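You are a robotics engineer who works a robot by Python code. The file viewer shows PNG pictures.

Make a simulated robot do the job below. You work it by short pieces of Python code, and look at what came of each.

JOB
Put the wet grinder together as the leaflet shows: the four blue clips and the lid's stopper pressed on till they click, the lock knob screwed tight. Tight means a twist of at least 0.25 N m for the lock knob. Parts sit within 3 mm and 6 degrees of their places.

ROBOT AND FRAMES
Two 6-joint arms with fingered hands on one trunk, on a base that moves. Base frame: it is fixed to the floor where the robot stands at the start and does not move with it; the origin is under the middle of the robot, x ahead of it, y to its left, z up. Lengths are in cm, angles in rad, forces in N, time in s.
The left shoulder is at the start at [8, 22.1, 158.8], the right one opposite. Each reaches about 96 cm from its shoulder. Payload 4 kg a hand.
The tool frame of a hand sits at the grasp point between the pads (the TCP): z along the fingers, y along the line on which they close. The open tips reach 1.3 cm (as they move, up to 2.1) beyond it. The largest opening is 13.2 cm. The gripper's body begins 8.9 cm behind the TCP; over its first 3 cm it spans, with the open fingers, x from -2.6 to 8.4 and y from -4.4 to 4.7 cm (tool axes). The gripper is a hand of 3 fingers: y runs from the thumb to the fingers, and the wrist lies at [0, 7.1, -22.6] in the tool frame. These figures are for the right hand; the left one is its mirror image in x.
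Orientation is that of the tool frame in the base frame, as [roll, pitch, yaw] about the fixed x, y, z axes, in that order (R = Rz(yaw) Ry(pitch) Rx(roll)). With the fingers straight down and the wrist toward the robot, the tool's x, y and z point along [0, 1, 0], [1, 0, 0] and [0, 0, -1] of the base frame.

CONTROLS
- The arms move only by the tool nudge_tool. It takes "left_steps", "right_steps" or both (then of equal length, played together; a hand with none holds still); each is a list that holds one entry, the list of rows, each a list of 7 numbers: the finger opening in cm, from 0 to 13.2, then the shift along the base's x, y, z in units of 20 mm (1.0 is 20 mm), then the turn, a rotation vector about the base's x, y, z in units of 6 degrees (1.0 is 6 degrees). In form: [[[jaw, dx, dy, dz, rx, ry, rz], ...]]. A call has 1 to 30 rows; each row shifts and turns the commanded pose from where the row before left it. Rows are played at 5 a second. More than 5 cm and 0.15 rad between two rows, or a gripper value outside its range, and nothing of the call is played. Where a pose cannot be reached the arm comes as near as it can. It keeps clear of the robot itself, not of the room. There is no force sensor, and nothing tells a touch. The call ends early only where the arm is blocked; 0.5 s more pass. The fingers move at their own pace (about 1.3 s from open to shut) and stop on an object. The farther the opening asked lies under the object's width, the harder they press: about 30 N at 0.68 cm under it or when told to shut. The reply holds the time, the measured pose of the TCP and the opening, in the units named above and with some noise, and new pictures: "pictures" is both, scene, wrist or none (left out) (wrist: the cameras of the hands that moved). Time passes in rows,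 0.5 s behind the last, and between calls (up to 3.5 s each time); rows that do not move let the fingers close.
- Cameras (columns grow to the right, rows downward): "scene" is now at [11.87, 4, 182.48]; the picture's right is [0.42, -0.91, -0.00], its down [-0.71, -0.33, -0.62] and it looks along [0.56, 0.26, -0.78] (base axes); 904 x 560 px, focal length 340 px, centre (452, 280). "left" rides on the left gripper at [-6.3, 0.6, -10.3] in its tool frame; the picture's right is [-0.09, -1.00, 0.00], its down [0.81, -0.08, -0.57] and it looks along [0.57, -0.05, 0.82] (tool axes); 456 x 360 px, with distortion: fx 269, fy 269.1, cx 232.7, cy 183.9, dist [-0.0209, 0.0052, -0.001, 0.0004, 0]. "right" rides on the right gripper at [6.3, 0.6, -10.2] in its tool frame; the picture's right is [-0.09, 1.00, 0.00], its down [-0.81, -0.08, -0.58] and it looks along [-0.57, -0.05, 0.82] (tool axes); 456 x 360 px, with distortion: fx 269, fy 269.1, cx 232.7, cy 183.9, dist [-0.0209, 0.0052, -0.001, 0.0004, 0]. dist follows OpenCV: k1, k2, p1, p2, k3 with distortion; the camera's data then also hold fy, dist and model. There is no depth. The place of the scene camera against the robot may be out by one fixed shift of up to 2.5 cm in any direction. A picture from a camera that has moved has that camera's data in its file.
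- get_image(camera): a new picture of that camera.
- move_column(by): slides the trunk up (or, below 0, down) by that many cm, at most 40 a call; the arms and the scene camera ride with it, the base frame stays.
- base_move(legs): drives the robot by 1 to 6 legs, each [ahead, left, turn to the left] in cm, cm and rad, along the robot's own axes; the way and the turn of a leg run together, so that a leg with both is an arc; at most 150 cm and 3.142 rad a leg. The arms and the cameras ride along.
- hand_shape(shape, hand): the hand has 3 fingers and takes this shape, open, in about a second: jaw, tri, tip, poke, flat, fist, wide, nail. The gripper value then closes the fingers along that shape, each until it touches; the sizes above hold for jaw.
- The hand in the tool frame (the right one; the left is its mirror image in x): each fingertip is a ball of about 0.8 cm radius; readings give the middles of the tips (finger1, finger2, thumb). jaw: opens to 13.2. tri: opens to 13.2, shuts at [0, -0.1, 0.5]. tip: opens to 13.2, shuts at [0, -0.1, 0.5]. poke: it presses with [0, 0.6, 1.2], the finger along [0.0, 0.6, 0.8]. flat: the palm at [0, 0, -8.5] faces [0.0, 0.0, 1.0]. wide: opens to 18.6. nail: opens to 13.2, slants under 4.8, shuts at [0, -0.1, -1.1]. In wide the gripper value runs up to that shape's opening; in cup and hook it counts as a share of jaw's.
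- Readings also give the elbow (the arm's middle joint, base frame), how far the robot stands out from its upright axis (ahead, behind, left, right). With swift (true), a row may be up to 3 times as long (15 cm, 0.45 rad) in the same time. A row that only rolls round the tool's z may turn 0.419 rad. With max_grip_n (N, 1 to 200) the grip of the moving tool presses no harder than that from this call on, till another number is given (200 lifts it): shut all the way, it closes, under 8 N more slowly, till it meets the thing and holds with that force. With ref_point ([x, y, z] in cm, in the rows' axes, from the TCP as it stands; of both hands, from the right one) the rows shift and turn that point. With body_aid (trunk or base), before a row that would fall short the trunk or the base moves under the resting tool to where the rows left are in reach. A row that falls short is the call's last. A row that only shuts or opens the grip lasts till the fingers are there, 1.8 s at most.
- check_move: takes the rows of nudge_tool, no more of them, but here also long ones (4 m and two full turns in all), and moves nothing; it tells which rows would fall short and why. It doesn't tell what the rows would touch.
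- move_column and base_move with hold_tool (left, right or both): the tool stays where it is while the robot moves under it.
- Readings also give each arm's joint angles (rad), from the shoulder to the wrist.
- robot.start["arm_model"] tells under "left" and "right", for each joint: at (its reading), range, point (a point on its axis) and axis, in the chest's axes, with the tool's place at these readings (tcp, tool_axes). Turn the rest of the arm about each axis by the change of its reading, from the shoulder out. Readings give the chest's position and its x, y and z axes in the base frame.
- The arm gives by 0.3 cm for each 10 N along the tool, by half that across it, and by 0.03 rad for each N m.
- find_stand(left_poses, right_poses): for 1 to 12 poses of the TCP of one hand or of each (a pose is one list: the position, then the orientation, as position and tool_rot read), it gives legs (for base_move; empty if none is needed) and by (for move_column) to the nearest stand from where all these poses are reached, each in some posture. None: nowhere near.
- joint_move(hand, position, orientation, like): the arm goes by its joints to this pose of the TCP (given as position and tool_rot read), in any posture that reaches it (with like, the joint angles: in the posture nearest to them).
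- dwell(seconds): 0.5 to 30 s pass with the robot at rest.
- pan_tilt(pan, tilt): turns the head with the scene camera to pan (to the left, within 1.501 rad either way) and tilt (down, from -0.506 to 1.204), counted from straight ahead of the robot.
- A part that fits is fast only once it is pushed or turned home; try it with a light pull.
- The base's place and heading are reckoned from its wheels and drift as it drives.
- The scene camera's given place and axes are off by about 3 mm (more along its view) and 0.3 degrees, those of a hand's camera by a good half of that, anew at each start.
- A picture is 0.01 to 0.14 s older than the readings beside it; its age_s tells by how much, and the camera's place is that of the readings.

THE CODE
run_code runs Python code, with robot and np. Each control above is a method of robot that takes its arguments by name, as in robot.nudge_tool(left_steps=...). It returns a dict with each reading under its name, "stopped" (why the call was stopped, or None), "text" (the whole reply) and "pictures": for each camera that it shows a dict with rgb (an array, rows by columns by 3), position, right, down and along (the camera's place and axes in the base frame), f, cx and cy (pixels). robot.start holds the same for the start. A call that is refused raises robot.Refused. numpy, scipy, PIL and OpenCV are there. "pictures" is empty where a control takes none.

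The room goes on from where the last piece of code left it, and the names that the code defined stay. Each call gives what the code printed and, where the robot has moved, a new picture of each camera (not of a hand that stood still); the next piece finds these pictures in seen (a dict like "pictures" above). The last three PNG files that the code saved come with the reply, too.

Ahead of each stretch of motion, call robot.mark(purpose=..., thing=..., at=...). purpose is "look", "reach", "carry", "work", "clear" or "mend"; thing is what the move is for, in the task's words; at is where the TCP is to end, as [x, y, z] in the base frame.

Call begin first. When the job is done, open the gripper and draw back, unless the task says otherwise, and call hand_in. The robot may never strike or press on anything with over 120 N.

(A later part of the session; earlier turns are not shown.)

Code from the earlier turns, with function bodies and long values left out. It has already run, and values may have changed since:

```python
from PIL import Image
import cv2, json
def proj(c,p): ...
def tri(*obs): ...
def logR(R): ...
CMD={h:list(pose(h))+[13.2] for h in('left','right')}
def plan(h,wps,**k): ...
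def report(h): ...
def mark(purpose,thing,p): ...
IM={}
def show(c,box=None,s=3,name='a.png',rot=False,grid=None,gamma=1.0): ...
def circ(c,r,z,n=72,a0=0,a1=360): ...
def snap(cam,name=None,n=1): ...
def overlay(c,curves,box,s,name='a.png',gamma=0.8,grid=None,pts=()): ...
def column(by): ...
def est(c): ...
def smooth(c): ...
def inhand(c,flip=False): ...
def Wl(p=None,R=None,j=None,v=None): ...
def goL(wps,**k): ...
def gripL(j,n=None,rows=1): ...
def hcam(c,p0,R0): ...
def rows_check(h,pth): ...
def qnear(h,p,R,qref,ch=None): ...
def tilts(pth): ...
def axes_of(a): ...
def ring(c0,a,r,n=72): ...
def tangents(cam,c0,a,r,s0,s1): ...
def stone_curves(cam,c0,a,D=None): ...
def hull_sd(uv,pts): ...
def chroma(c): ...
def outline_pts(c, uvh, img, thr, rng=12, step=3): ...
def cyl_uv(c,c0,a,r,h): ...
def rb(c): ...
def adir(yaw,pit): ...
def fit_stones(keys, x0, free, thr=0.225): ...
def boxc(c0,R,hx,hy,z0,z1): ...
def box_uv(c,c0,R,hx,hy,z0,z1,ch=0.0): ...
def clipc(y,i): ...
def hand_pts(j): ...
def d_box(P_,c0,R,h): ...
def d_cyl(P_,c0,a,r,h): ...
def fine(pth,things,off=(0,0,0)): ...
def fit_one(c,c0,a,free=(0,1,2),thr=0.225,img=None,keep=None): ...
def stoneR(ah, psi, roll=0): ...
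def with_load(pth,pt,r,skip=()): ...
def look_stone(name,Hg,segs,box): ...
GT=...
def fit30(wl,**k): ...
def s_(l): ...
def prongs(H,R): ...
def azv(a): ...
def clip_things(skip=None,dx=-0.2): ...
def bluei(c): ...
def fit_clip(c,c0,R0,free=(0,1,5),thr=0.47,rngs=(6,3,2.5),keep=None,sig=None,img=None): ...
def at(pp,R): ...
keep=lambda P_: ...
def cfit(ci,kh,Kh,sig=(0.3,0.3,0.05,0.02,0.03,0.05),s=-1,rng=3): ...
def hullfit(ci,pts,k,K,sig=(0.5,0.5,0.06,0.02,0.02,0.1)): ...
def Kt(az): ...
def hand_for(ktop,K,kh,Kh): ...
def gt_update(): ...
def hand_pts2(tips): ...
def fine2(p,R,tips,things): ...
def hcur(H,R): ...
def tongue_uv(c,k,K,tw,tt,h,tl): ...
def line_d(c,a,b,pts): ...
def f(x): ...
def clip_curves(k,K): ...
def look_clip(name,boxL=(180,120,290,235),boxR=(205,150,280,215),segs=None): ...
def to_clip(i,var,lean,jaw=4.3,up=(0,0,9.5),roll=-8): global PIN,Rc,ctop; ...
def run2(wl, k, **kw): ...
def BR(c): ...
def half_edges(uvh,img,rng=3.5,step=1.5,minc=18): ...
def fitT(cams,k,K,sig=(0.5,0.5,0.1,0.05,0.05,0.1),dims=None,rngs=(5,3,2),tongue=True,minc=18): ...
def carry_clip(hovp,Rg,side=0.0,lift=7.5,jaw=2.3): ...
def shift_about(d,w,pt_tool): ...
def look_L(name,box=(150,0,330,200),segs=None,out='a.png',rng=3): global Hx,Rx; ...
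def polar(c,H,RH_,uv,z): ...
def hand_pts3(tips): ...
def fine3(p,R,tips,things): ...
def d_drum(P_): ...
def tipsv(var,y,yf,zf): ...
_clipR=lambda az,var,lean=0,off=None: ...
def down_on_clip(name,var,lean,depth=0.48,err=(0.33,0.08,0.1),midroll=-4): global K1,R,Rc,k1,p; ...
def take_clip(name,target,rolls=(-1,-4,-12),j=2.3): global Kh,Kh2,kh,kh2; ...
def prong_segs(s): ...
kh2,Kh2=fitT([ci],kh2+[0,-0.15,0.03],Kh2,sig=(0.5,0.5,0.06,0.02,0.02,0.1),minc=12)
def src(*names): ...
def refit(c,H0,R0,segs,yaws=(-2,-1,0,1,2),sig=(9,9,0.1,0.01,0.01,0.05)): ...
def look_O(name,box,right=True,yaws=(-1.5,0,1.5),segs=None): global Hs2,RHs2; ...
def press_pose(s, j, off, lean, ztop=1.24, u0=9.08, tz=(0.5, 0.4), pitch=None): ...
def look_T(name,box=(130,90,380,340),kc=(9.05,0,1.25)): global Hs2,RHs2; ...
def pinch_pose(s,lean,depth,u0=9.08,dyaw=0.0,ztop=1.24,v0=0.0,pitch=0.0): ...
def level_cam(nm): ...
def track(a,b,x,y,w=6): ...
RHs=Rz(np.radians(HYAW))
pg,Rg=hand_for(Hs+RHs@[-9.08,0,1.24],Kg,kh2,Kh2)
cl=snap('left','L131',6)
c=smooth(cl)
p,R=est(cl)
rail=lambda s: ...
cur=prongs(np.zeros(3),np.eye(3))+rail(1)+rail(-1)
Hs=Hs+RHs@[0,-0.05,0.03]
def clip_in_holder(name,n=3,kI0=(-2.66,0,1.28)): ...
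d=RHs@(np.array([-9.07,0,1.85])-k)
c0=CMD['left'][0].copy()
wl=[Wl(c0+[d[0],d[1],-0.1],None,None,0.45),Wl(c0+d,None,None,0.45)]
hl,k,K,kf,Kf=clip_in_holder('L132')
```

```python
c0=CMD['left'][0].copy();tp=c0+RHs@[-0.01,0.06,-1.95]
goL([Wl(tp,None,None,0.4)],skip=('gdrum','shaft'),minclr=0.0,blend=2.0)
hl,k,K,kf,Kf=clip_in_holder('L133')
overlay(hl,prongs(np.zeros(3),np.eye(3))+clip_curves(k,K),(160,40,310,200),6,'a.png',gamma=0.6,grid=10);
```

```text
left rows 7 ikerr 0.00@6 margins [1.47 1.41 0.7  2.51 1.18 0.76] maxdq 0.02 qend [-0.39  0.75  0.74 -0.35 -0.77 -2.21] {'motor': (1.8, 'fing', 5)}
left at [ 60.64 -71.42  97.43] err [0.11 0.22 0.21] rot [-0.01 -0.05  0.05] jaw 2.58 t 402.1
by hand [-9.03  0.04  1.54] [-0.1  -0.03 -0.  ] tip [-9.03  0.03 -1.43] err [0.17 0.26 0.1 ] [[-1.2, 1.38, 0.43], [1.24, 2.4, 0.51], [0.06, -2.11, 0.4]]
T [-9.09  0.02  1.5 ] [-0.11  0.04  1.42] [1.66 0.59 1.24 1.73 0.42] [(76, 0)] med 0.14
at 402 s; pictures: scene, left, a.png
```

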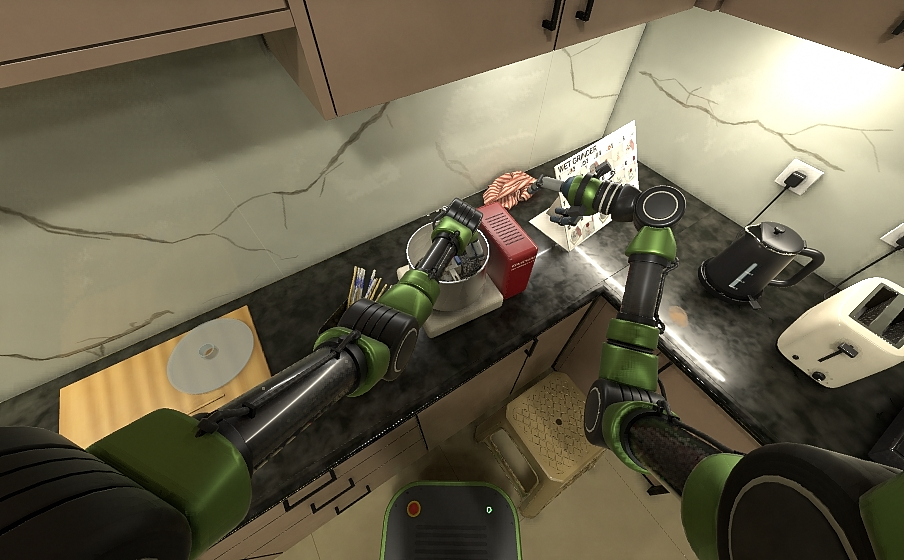

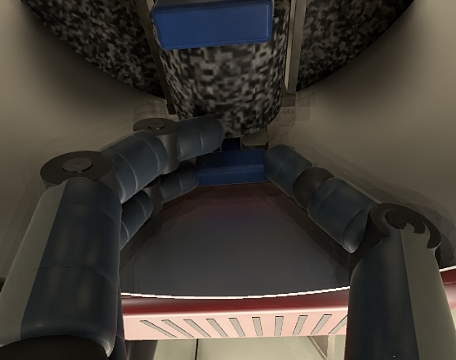

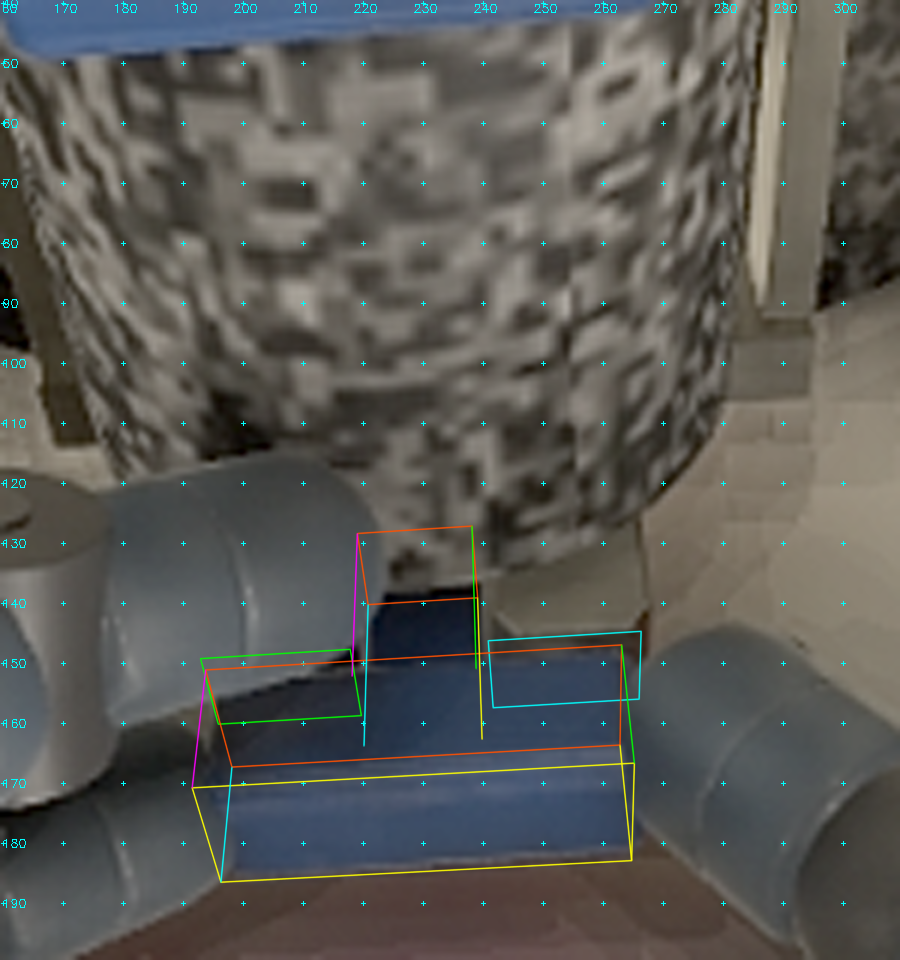

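```python
c0=CMD['left'][0].copy();NEUT=c0+RHs@[-0.02,0,-0.27];dn=NEUT+[0,0,-0.85]
mark('work','blue clip',dn)
goL([Wl(dn,None,None,0.2)],skip=('gdrum','shaft'),minclr=0.0,blend=2.0)
hl,k,K,kf,Kf=clip_in_holder('L134')
fitT([hl],np.array([-2.66,0,1.28]),Kt(90),sig=(0.3,0.3,0.08,0.003,0.003,0.05),tongue=False,rngs=(4,2),minc=12);
snap('right','R134',3)
overlay(hl,prongs(np.zeros(3),np.eye(3))+clip_curves(k,K)[:2],(150,20,310,200),6,'a.png',gamma=0.6,grid=10);
```

```text
left rows 8 ikerr 0.00@6 margins [1.47 1.4  0.64 2.5  1.24 0.8 ] maxdq 0.01 qend [-0.39  0.77  0.68 -0.37 -0.73 -2.18] {'motor': (1.7, 'fing', 3)}
left at [ 60.81 -71.59  97.15] err [0.28 0.07 1.05] rot [-0.15 -0.29  0.02] jaw 2.58 t 403.7
by hand [-9.24 -0.08  1.3 ] [-0.25  0.09 -0.02] tip [-9.24 -0.09 -1.67] err [0.26 0.06 0.98] [[-1.18, 1.09, 0.06], [1.24, 2.4, 0.51], [0.06, -2.11, 0.4]]
T [-9.32 -0.14  1.22] [0.09 0.03 1.91] [1.66 0.59 1.24 1.73 0.42] [(75, 0)] med 0.14
T [-2.76 -0.14  1.37] [-0.01  0.    0.18] [1.66 0.59 1.24 1.73 0.42] [(128, 0)] med 0.16
at 404 s; pictures: scene, left, a.png
```

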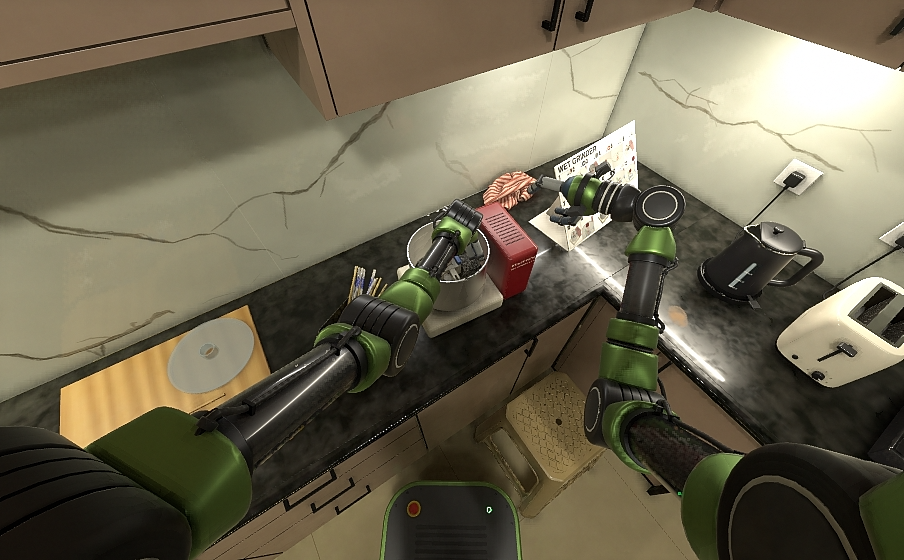

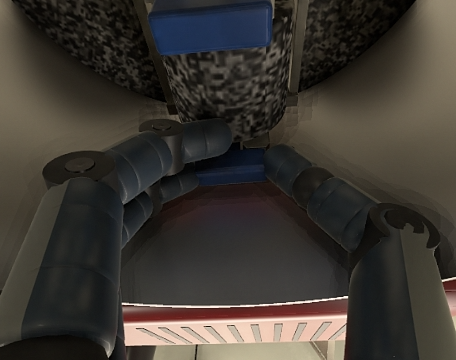

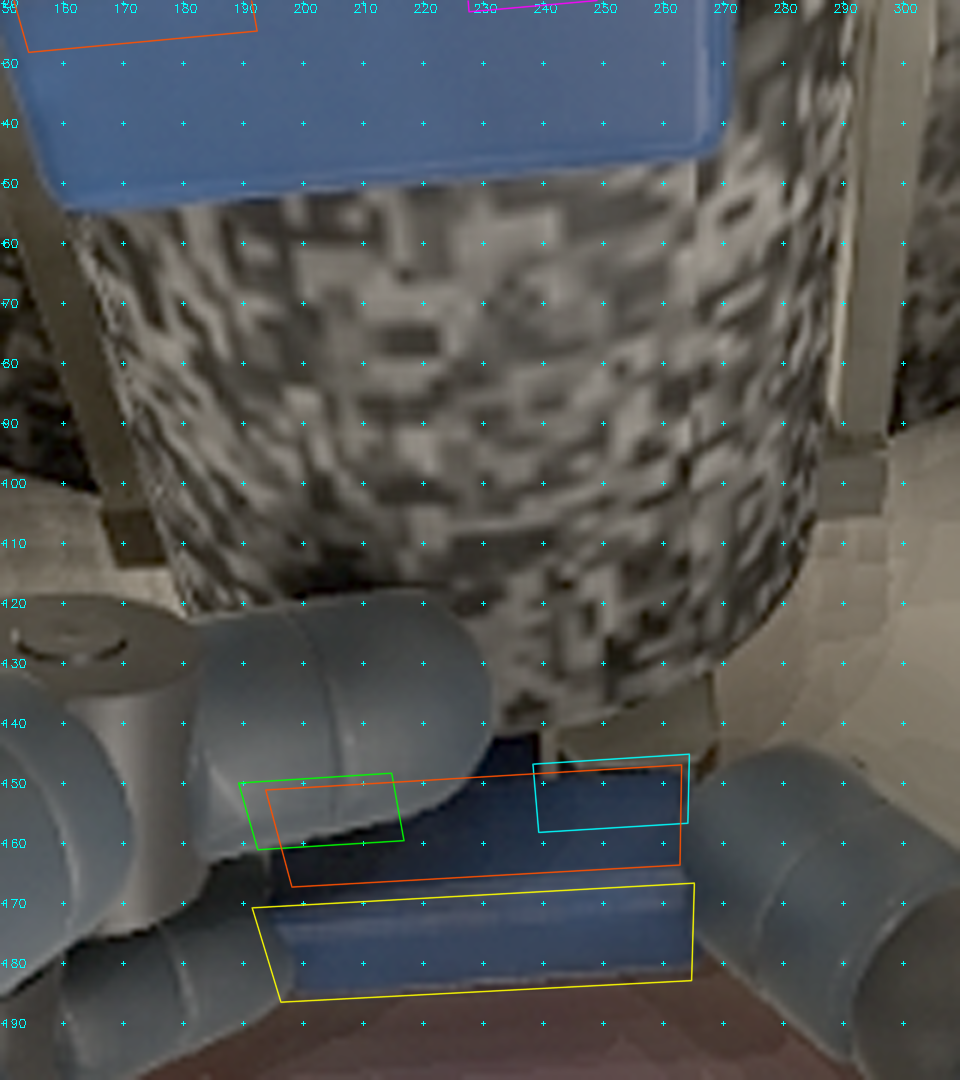

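```python
up=NEUT+[0,0,0.55]
mark('work','blue clip',up)
goL([Wl(NEUT,None,None,0.4),Wl(up,None,None,0.2)],skip=('gdrum','shaft'),minclr=0.0,blend=2.0)
hl,k,K,kf,Kf=clip_in_holder('L135')
fitT([hl],np.array([-2.66,0,1.28]),Kt(90),sig=(0.3,0.3,0.08,0.003,0.003,0.05),tongue=False,rngs=(4,2),minc=12);
snap('right','R135',3)
Image.fromarray(np.hstack([show(IM[n],(215,90,305,190),6,None,gamma=0.55,grid=10) for n in ('L133','L134','L135')])).save('a.png')
Image.fromarray(np.hstack([show(IM[n],(170,110,280,260),6,None,gamma=0.7) for n in ('R134','R135')])).save('b.png')
```

```text
left rows 7 ikerr 0.00@3 margins [1.48 1.38 0.6  2.49 1.25 0.8 ] maxdq 0.02 qend [-0.39  0.77  0.71 -0.35 -0.76 -2.2 ] {'motor': (1.7, 'fing', 0)}
left at [ 60.6  -71.37  97.47] err [ 0.06  0.29 -0.03] rot [ 0.06 -0.02 -0.02] jaw 2.5 t 405.9
by hand [-9.09  0.1   1.72] [-0.07 -0.02  0.  ] tip [-9.09  0.1  -1.25] err [ 0.1   0.23 -0.  ] [[-1.29, 1.48, 0.39], [1.24, 2.4, 0.51], [0.06, -2.11, 0.4]]
T [-9.24  0.12  1.56] [-0.56  0.01  2.6 ] [1.66 0.59 1.24 1.73 0.42] [(84, 0)] med 0.13
T [-2.62 -0.03  1.31] [-0.   -0.   -0.31] [1.66 0.59 1.24 1.73 0.42] [(126, 0)] med 0.13
at 406 s; pictures: scene, left, a.png, b.png
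```

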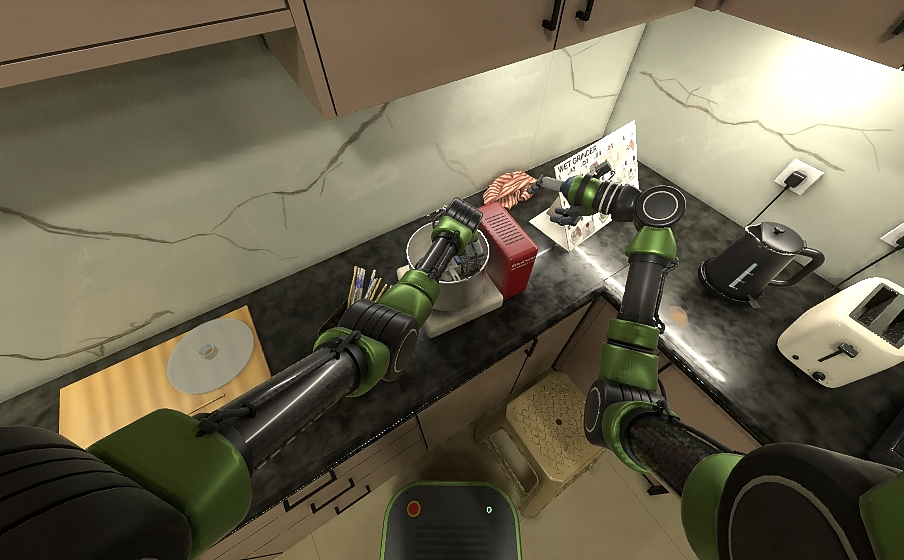

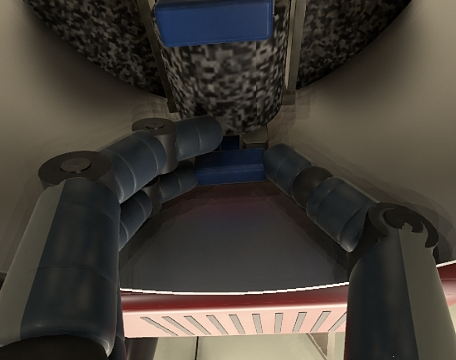

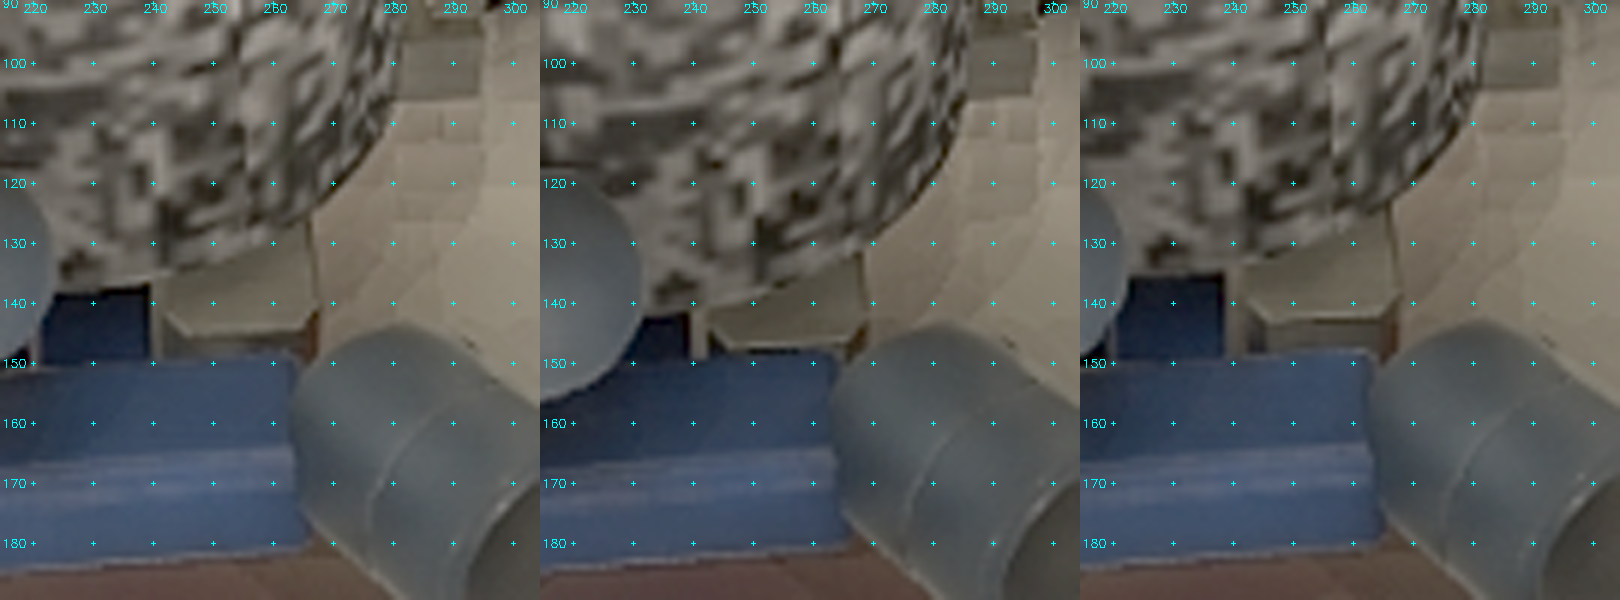

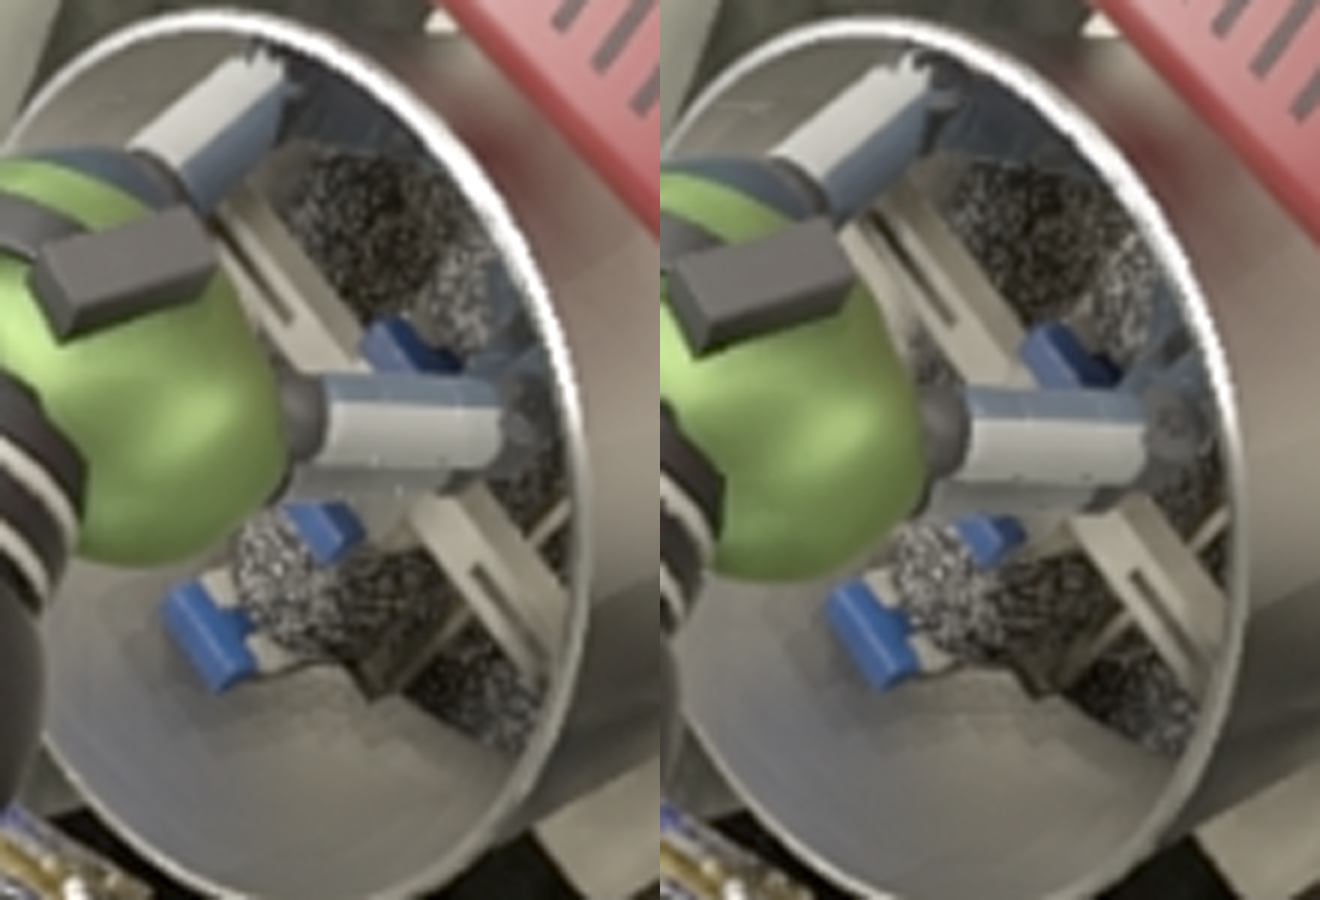

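```python
def stone_curves(u0,u1,zc,r,vc=0):
    t=np.radians(np.linspace(-100,100,60));return [np.c_[np.full(60,u),vc+r*np.sin(t),zc+r*np.cos(t)] for u in(u0,u1)]
outs=[]
for nm in ('L131','L133','L134'):
    h_=hcam(smooth(IM[nm]),Hs,RHs)
    outs.append(overlay(h_,stone_curves(-8.3,-3.5,-3.08,2.88)[:1]+[np.array([[-8.7,-0.75,-0.03],[-8.7,-1.66,-0.03],[-9.46,-1.66,-0.03],[-9.46,-0.75,-0.03],[-8.7,-0.75,-0.03]])],(170,70,300,170),4,None,gamma=0.6))
Image.fromarray(np.hstack(outs)).save('a.png')
# triangulate stone texture between the pictures
def match(ca,cb,x,y,guess,w=7,s=5):
    a=ca['rgb'].astype(np.float32).mean(2);b=cb['rgb'].astype(np.float32).mean(2);gx,gy=guess
    sc=np.linalg.norm(guess_pt-ca['position'])/np.linalg.norm(guess_pt-cb['position'])
    A=cv2.getRectSubPix(a,(2*w+1,2*w+1),(x,y));A=cv2.resize(A,None,fx=6*sc,fy=6*sc,interpolation=cv2.INTER_CUBIC)
    B=cv2.getRectSubPix(b,(2*(w+s)+3,2*(w+s)+3),(float(gx),float(gy)));B=cv2.resize(B,None,fx=6,fy=6,interpolation=cv2.INTER_CUBIC)
    m=cv2.matchTemplate(B,A,cv2.TM_CCOEFF_NORMED);i=np.unravel_index(m.argmax(),m.shape)
    return np.array([gx+(i[1]+A.shape[1]/2-B.shape[1]/2)/6,gy+(i[0]+A.shape[0]/2-B.shape[0]/2)/6]),m.max()
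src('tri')
ca,cb=[hcam(smooth(IM[n]),Hs,RHs) for n in('L132','L133')]
for u in (-5,-6,-7,-7.7):
  for v in (-0.4,0.3):
    guess_pt=np.array([u,v,-0.2]);x,y=proj(ca,guess_pt);uv,m=match(ca,cb,float(x),float(y),proj(cb,guess_pt))
    print(u,v,round(m,2),uv-proj(cb,guess_pt),tri([(ca,(x,y)),(cb,uv)]))
```

```text
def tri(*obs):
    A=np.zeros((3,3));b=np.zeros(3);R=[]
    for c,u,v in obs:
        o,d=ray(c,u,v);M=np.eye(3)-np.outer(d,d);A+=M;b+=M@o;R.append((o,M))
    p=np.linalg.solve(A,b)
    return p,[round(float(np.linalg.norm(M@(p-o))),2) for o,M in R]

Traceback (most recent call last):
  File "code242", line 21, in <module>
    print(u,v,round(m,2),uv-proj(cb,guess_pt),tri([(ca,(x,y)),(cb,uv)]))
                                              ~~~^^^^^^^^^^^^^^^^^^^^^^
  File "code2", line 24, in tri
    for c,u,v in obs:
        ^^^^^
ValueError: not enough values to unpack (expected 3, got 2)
at 406 s; pictures: a.png
```

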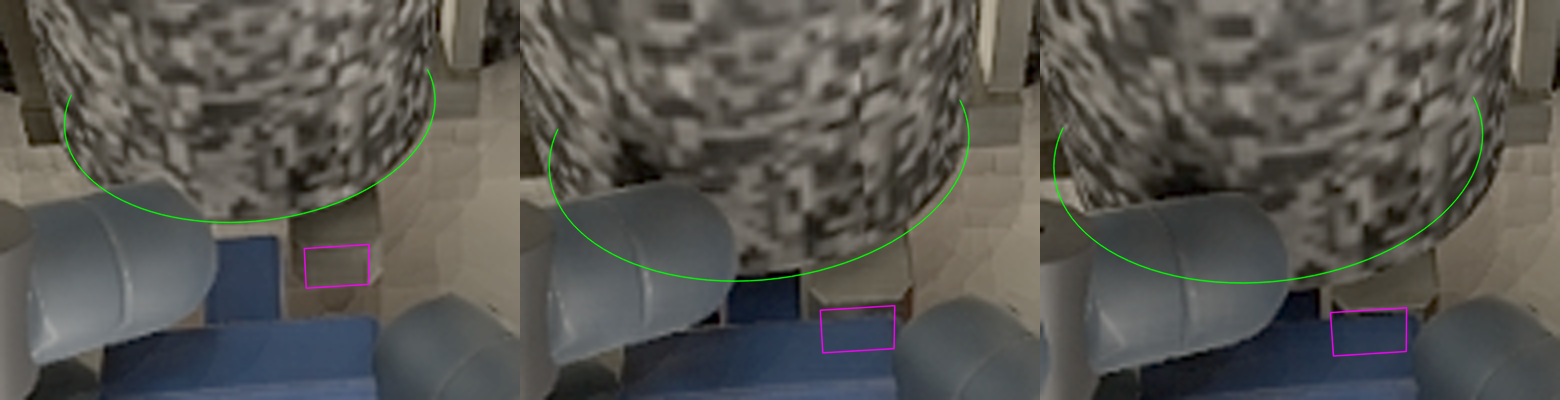

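```python
for nm in ('L133','L134','L135'):
    p,R=est(IM[nm]);T_=(p+IM[nm]['tips']@R.T-Hs)@RHs;print(nm,T_.round(2).tolist(),fine3(p,R,IM[nm]['tips'],{k:GT[k] for k in('drum','stones','forks','clipRi','shaft')}))
ca,cb=[hcam(smooth(IM[n]),Hs,RHs) for n in('L132','L133')]
for u in (-5,-6,-7,-7.7):
  for v in (-0.4,0.3):
    guess_pt=np.array([u,v,-0.2]);x,y=proj(ca,guess_pt);uv,m=match(ca,cb,float(x),float(y),proj(cb,guess_pt))
    print(u,v,round(m,2),uv-proj(cb,guess_pt),tri((ca,x,y),(cb,uv[0],uv[1])))
outs=[]
for nm in ('L133','L134'):
    c=inhand(IM[nm]);T_=IM[nm]['tips'];cur=[]
    for t in T_:
        d=t-c['position'];d/=np.linalg.norm(d);a=np.cross(d,[0,1,0]);a/=np.linalg.norm(a);b=np.cross(d,a);cur.append(t+0.8*(np.outer(np.cos(np.linspace(0,6.3,40)),a)+np.outer(np.sin(np.linspace(0,6.3,40)),b)))
    outs.append(overlay(c,cur+clip_curves(kh2,Kh2)[:2],(150,100,310,210),5,None,gamma=0.55))
Image.fromarray(np.hstack(outs)).save('a.png')
```

```text
L133 [[-7.08, 0.94, 0.68], [-9.23, 2.36, 1.28], [-8.83, -2.28, 1.2]] {'drum': (0.25, 'th', 15), 'stones': (0.2, 'f-', 0), 'forks': (0.54, 'th', 0), 'clipRi': (2.45, 'f-', 6), 'shaft': (3.99, 'cam', 1)}
L134 [[-7.24, 0.54, 0.8], [-9.44, 2.25, 1.03], [-9.04, -2.4, 0.96]] {'drum': (0.03, 'th', 15), 'stones': (0.24, 'f-', 0), 'forks': (0.37, 'f+', 0), 'clipRi': (2.54, 'f-', 8), 'shaft': (3.69, 'cam', 2)}
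L135 [[-7.03, 1.09, 0.86], [-9.29, 2.43, 1.45], [-8.9, -2.22, 1.37]] {'drum': (0.23, 'th', 15), 'stones': (0.41, 'f-', 0), 'forks': (0.68, 'th', 0), 'clipRi': (2.49, 'f-', 5), 'shaft': (4.1, 'cam', 1)}
-5 -0.4 0.97 [ 1.58 -3.42] (array([-5.79, -0.38, -1.82]), [0.04, 0.04])
-5 0.3 0.98 [ 1.42 -3.42] (array([-5.86,  0.44, -1.95]), [0.03, 0.03])
-6 -0.4 0.89 [ 1.33 -3.17] (array([-6.85, -0.38, -1.67]), [0.03, 0.03])
-6 0.3 0.86 [ 1.5  -3.17] (array([-6.89,  0.42, -1.74]), [0.03, 0.03])
-7 -0.4 0.95 [ 1.42 -2.75] (array([-7.81, -0.39, -1.43]), [0.04, 0.04])
-7 0.3 0.86 [ 1.58 -2.75] (array([-7.85,  0.39, -1.49]), [0.04, 0.04])
-7.7 -0.4 0.92 [ 1.5 -2.5] (array([-8.49, -0.4 , -1.3 ]), [0.04, 0.04])
-7.7 0.3 0.65 [ 2.   -2.33] (array([-8.45,  0.35, -1.23]), [0.05, 0.05])
at 406 s; pictures: a.png
```

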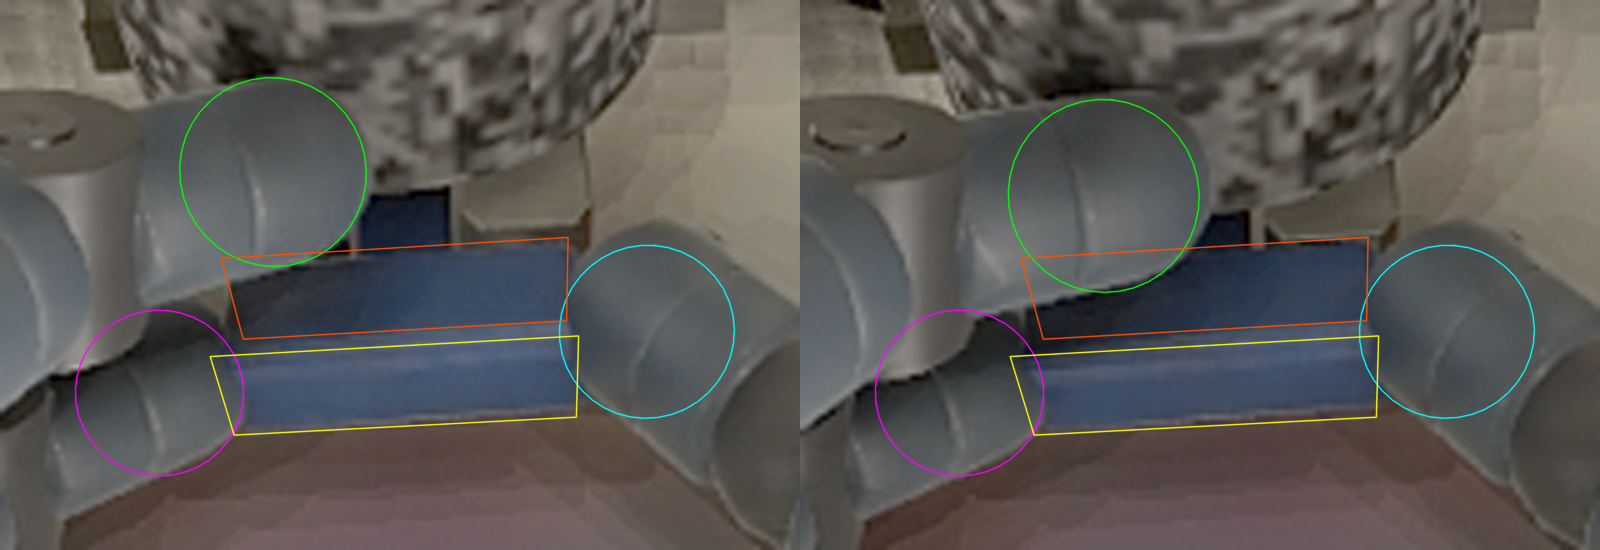

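```python
c0=CMD['left'][0].copy();t1=c0+RHs@[0.06,-0.04,-0.28]
mark('mend','blue clip',t1)
goL([Wl(t1,None,None,0.2)],skip=('gdrum','shaft'),minclr=0.0,blend=1.0);gripL(3.5)
cl=snap('left','L136',5);c=smooth(cl);p,R=est(cl);hl=hcam(c,Hs,RHs)
kI,KI=fitT([hl],np.array([-2.66,0,1.28]),Kt(90),sig=(0.3,0.3,0.08,0.003,0.003,0.05),tongue=False,rngs=(4,2),minc=12)
kf,Kf=fitT([hl],np.array([-9.08,0,kI[2]]),Kt(90),sig=(0.3,0.3,0.02,0.003,0.003,0.08),tongue=False,rngs=(4,2),minc=12)
print(((p+cl['tips']@R.T-Hs)@RHs).round(2).tolist(),p-CMD['left'][0])
overlay(hl,prongs(np.zeros(3),np.eye(3))+clip_curves(kf,Kf)[:2],(160,90,310,210),7,'a.png',gamma=0.55,grid=10);
show(cl,(180,110,290,200),10,'b.png',gamma=0.5,grid=10);
```

```text
left rows 3 ikerr 0.00@1 margins [1.48 1.41 0.7  2.52 1.23 0.79] maxdq 0.01 qend [-0.39  0.76  0.73 -0.35 -0.77 -2.21] {'motor': (1.8, 'fing', 0)}
left at [ 60.75 -71.46  97.15] err [ 0.17  0.15 -0.07] rot [ 0.06 -0.02 -0.02] jaw 2.57 t 407.2
grip 3.46 [[-1.12, 2.29, 0.5], [1.17, 2.55, 0.57], [-0.01, -2.6, 0.41]] None t 408.3
T [-2.62 -0.11  1.23] [-0.01 -0.   -0.22] [1.66 0.59 1.24 1.73 0.42] [(136, 0)] med 0.10
T [-9.05 -0.07  1.23] [ 0.01 -0.    0.28] [1.66 0.59 1.24 1.73 0.42] [(113, 0)] med 0.13
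[[-7.01, 1.82, 0.45], [-9.15, 2.46, 1.04], [-8.84, -2.82, 1.03]] [ 0.17  0.23 -0.05]
at 408 s; pictures: scene, left, a.png, b.png
```

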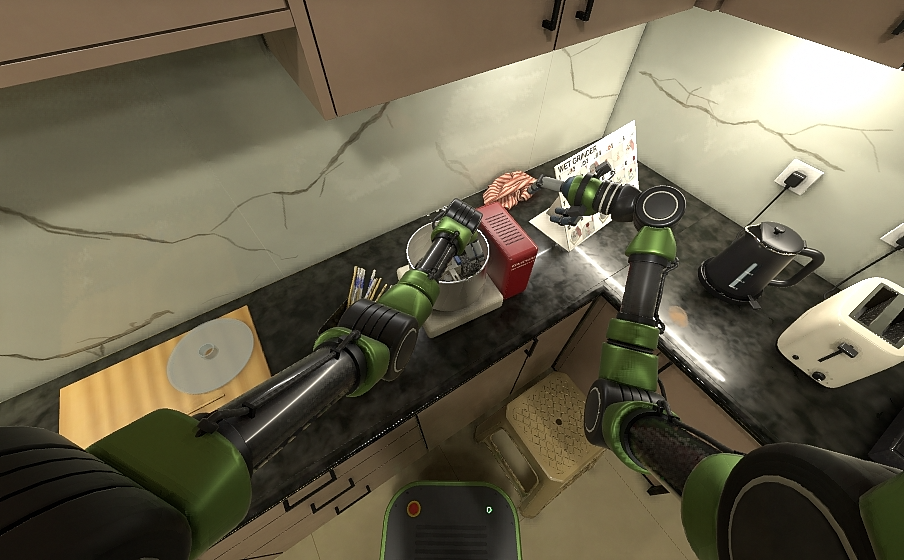

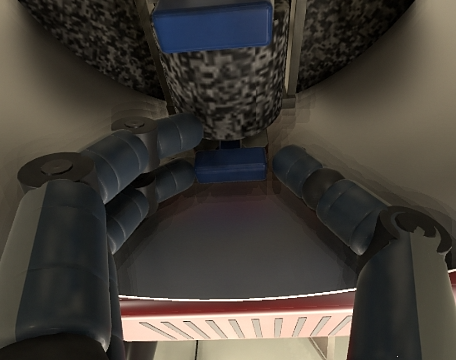

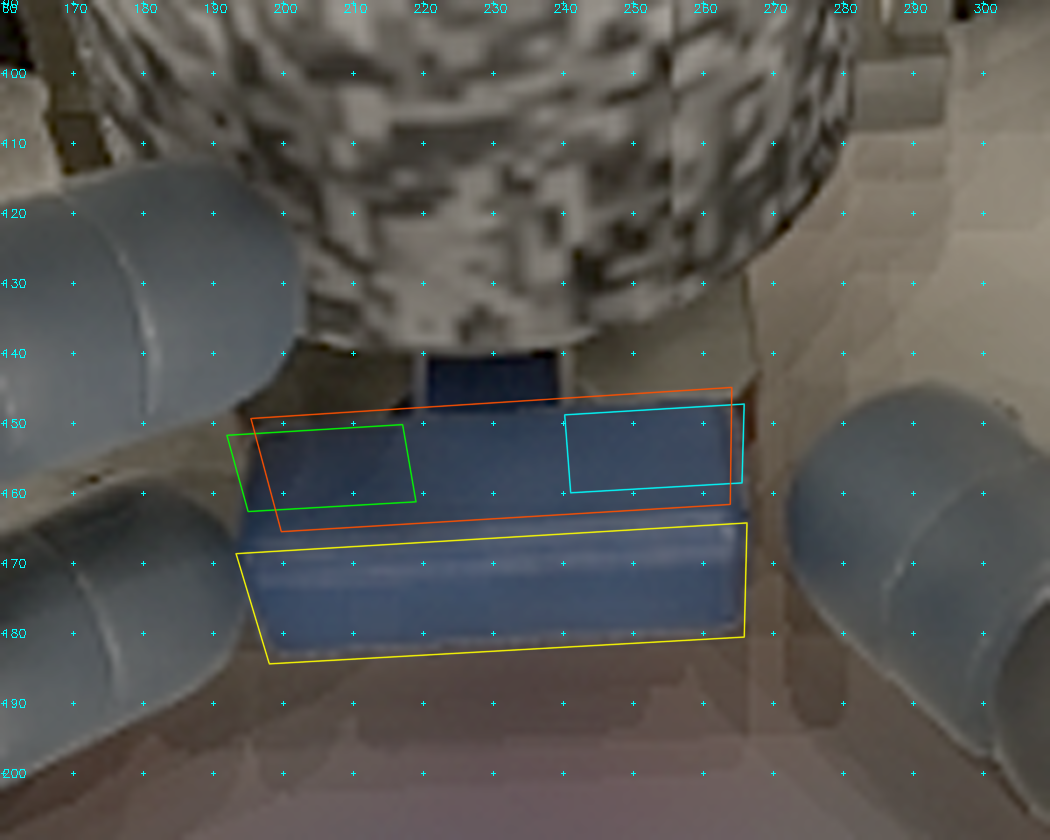

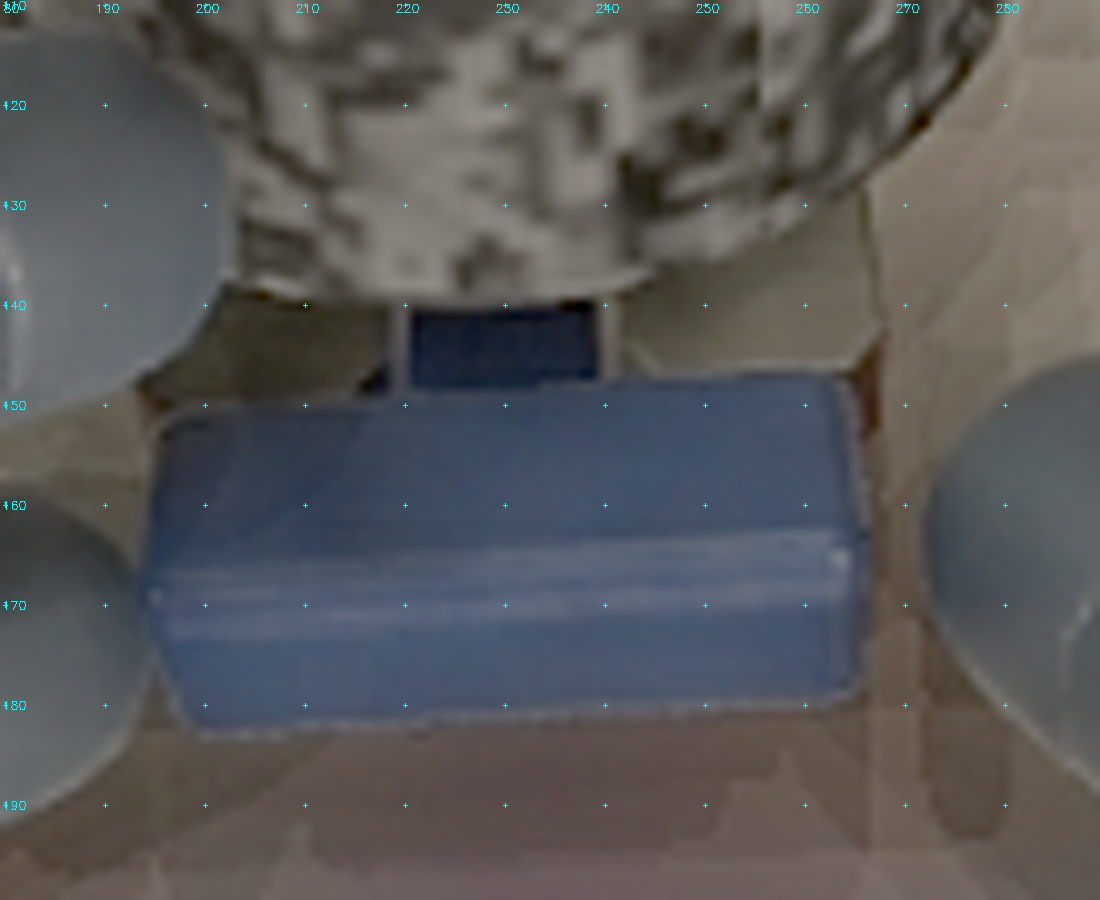

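```python
c0=CMD['left'][0].copy();NEUT=c0+[0,0,-0.1]
mark('work','blue clip',NEUT+[0,0,-0.9])
goL([Wl(NEUT,None,None,0.2)],skip=('gdrum','shaft'),minclr=0.0,blend=0.5);gripL(2.35,20)
def look_R(name):
    cl=snap('left',name,4);c=smooth(cl);p,R=est(cl);hl=hcam(c,Hs,RHs)
    kI,KI=fitT([hl],np.array([-2.66,0,1.28]),Kt(90),sig=(0.3,0.3,0.08,0.003,0.003,0.05),tongue=False,rngs=(4,2),minc=12)
    kf,Kf=fitT([hl],np.array([-9.08,0,kI[2]]),Kt(90),sig=(0.3,0.3,0.1,0.003,0.003,0.08),tongue=False,rngs=(4,2),minc=12)
    print(((p+cl['tips']@R.T-Hs)@RHs).round(2).tolist(),cl['tips'].tolist(),'err',p-CMD['left'][0])
look_R('L137')
Image.fromarray(np.hstack([show(IM[n],(180,100,290,200),7,None,gamma=0.55,grid=10) for n in ('L136','L137')])).save('a.png')
```

```text
left rows 1 ikerr 0.00@0 margins [1.48 1.41 0.69 2.51 1.24 0.8 ] maxdq 0.00 qend [-0.39  0.76  0.73 -0.35 -0.76 -2.21] {'motor': (1.7, 'fing', 0)}
left at [ 60.76 -71.48  97.18] err [0.17 0.12 0.06] rot [ 0.06 -0.02 -0.02] jaw 3.54 t 408.9
grip 2.68 [[-1.21, 0.92, 0.08], [1.15, 2.51, 0.54], [-0.04, -1.91, 0.17]] None t 410.0
T [-2.56 -0.07  1.29] [-0.02  0.   -0.26] [1.66 0.59 1.24 1.73 0.42] [(136, 0)] med 0.14
T [-9.16  0.04  1.25] [-0.01 -0.    1.8 ] [1.66 0.59 1.24 1.73 0.42] [(77, 0)] med 0.20
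[[-7.07, 0.4, 0.81], [-9.16, 2.37, 1.0], [-8.66, -2.19, 1.16]] [[-1.21, 0.92, 0.08], [1.15, 2.51, 0.54], [-0.04, -1.91, 0.17]] err [ 0.21  0.19 -0.02]
at 410 s; pictures: scene, left, a.png
```

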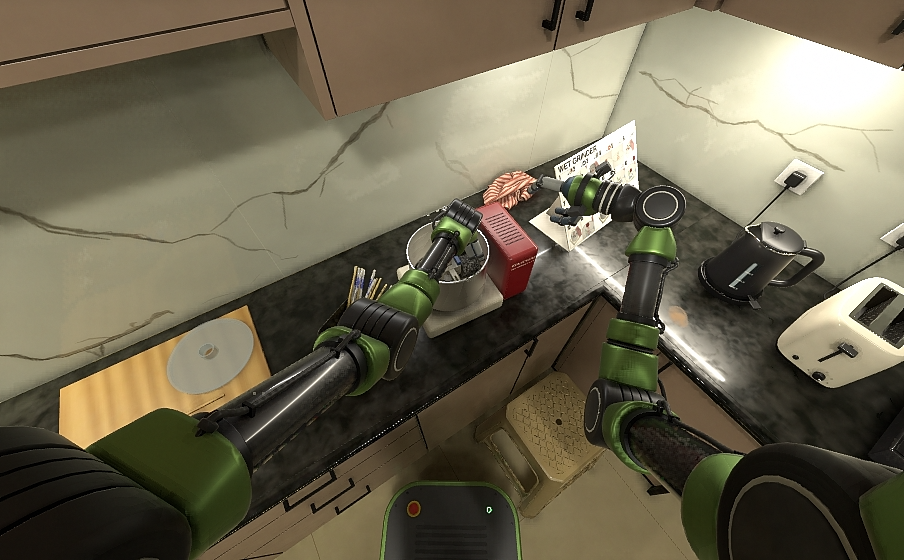

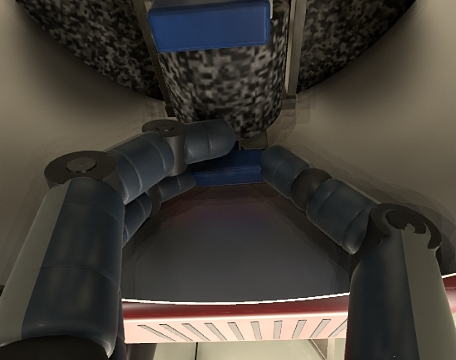

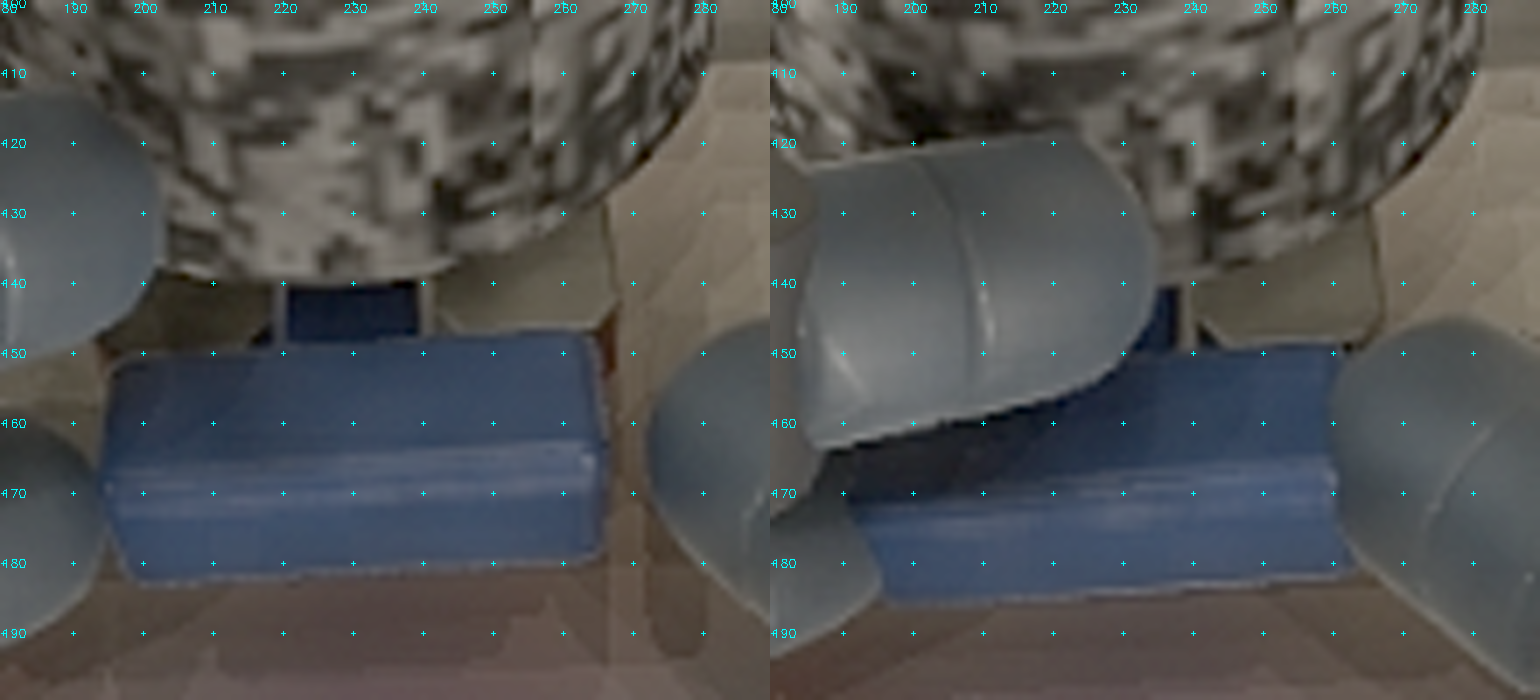

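```python
dn=NEUT+RHs@[0.1,0,-0.85]
goL([Wl(dn,None,None,0.2)],skip=('gdrum','shaft'),minclr=0.0,blend=2.0)
look_R('L138')
up=NEUT+[0,0,0.55]
mark('work','blue clip',up)
goL([Wl(NEUT,None,None,0.4),Wl(up,None,None,0.2)],skip=('gdrum','shaft'),minclr=0.0,blend=2.0)
look_R('L139');snap('right','R139',3)
Image.fromarray(np.hstack([show(IM[n],(215,90,305,190),6,None,gamma=0.55,grid=10) for n in ('L137','L138','L139')])).save('a.png')
Image.fromarray(np.hstack([show(IM[n],(170,110,280,260),6,None,gamma=0.7) for n in ('R135','R139')])).save('b.png')
```

```text
left rows 6 ikerr 0.00@4 margins [1.48 1.4  0.65 2.5  1.25 0.8 ] maxdq 0.01 qend [-0.39  0.76  0.69 -0.36 -0.73 -2.19] {'motor': (1.8, 'fing', 0)}
left at [ 60.74 -71.46  96.9 ] err [0.15 0.04 0.63] rot [-0.13 -0.24 -0.05] jaw 2.6 t 411.8
T [-2.57 -0.04  1.27] [-0.01 -0.01 -0.13] [1.66 0.59 1.24 1.73 0.42] [(143, 0)] med 0.12
T [-9.04  0.03  1.08] [-0.01 -0.    3.17] [1.66 0.59 1.24 1.73 0.42] [(84, 0)] med 0.17
[[-7.03, 0.5, 0.66], [-9.11, 2.36, 0.78], [-8.78, -2.27, 0.81]] [[-1.17, 0.95, 0.01], [1.14, 2.43, 0.53], [0.05, -2.08, 0.35]] err [0.13 0.15 0.61]
left rows 7 ikerr 0.00@2 margins [1.48 1.4  0.65 2.5  1.23 0.79] maxdq 0.02 qend [-0.39  0.76  0.74 -0.34 -0.78 -2.21] {'motor': (1.8, 'fing', 1)}
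left at [ 60.82 -71.29  97.62] err [ 0.24  0.31 -0.05] rot [ 0.01 -0.   -0.02] jaw 2.5 t 413.8
T [-2.46 -0.03  1.22] [-0.01 -0.    0.12] [1.66 0.59 1.24 1.73 0.42] [(122, 0)] med 0.09
T [-9.35  0.02  1.32] [0.   0.   0.93] [1.66 0.59 1.24 1.73 0.42] [(34, 0)] med 0.23
[[-6.87, 0.97, 1.04], [-9.04, 2.37, 1.51], [-8.7, -2.26, 1.53]] [[-1.27, 1.42, 0.32], [1.14, 2.43, 0.53], [0.05, -2.08, 0.35]] err [ 0.14  0.33 -0.07]
at 414 s; pictures: scene, left, a.png, b.png
```

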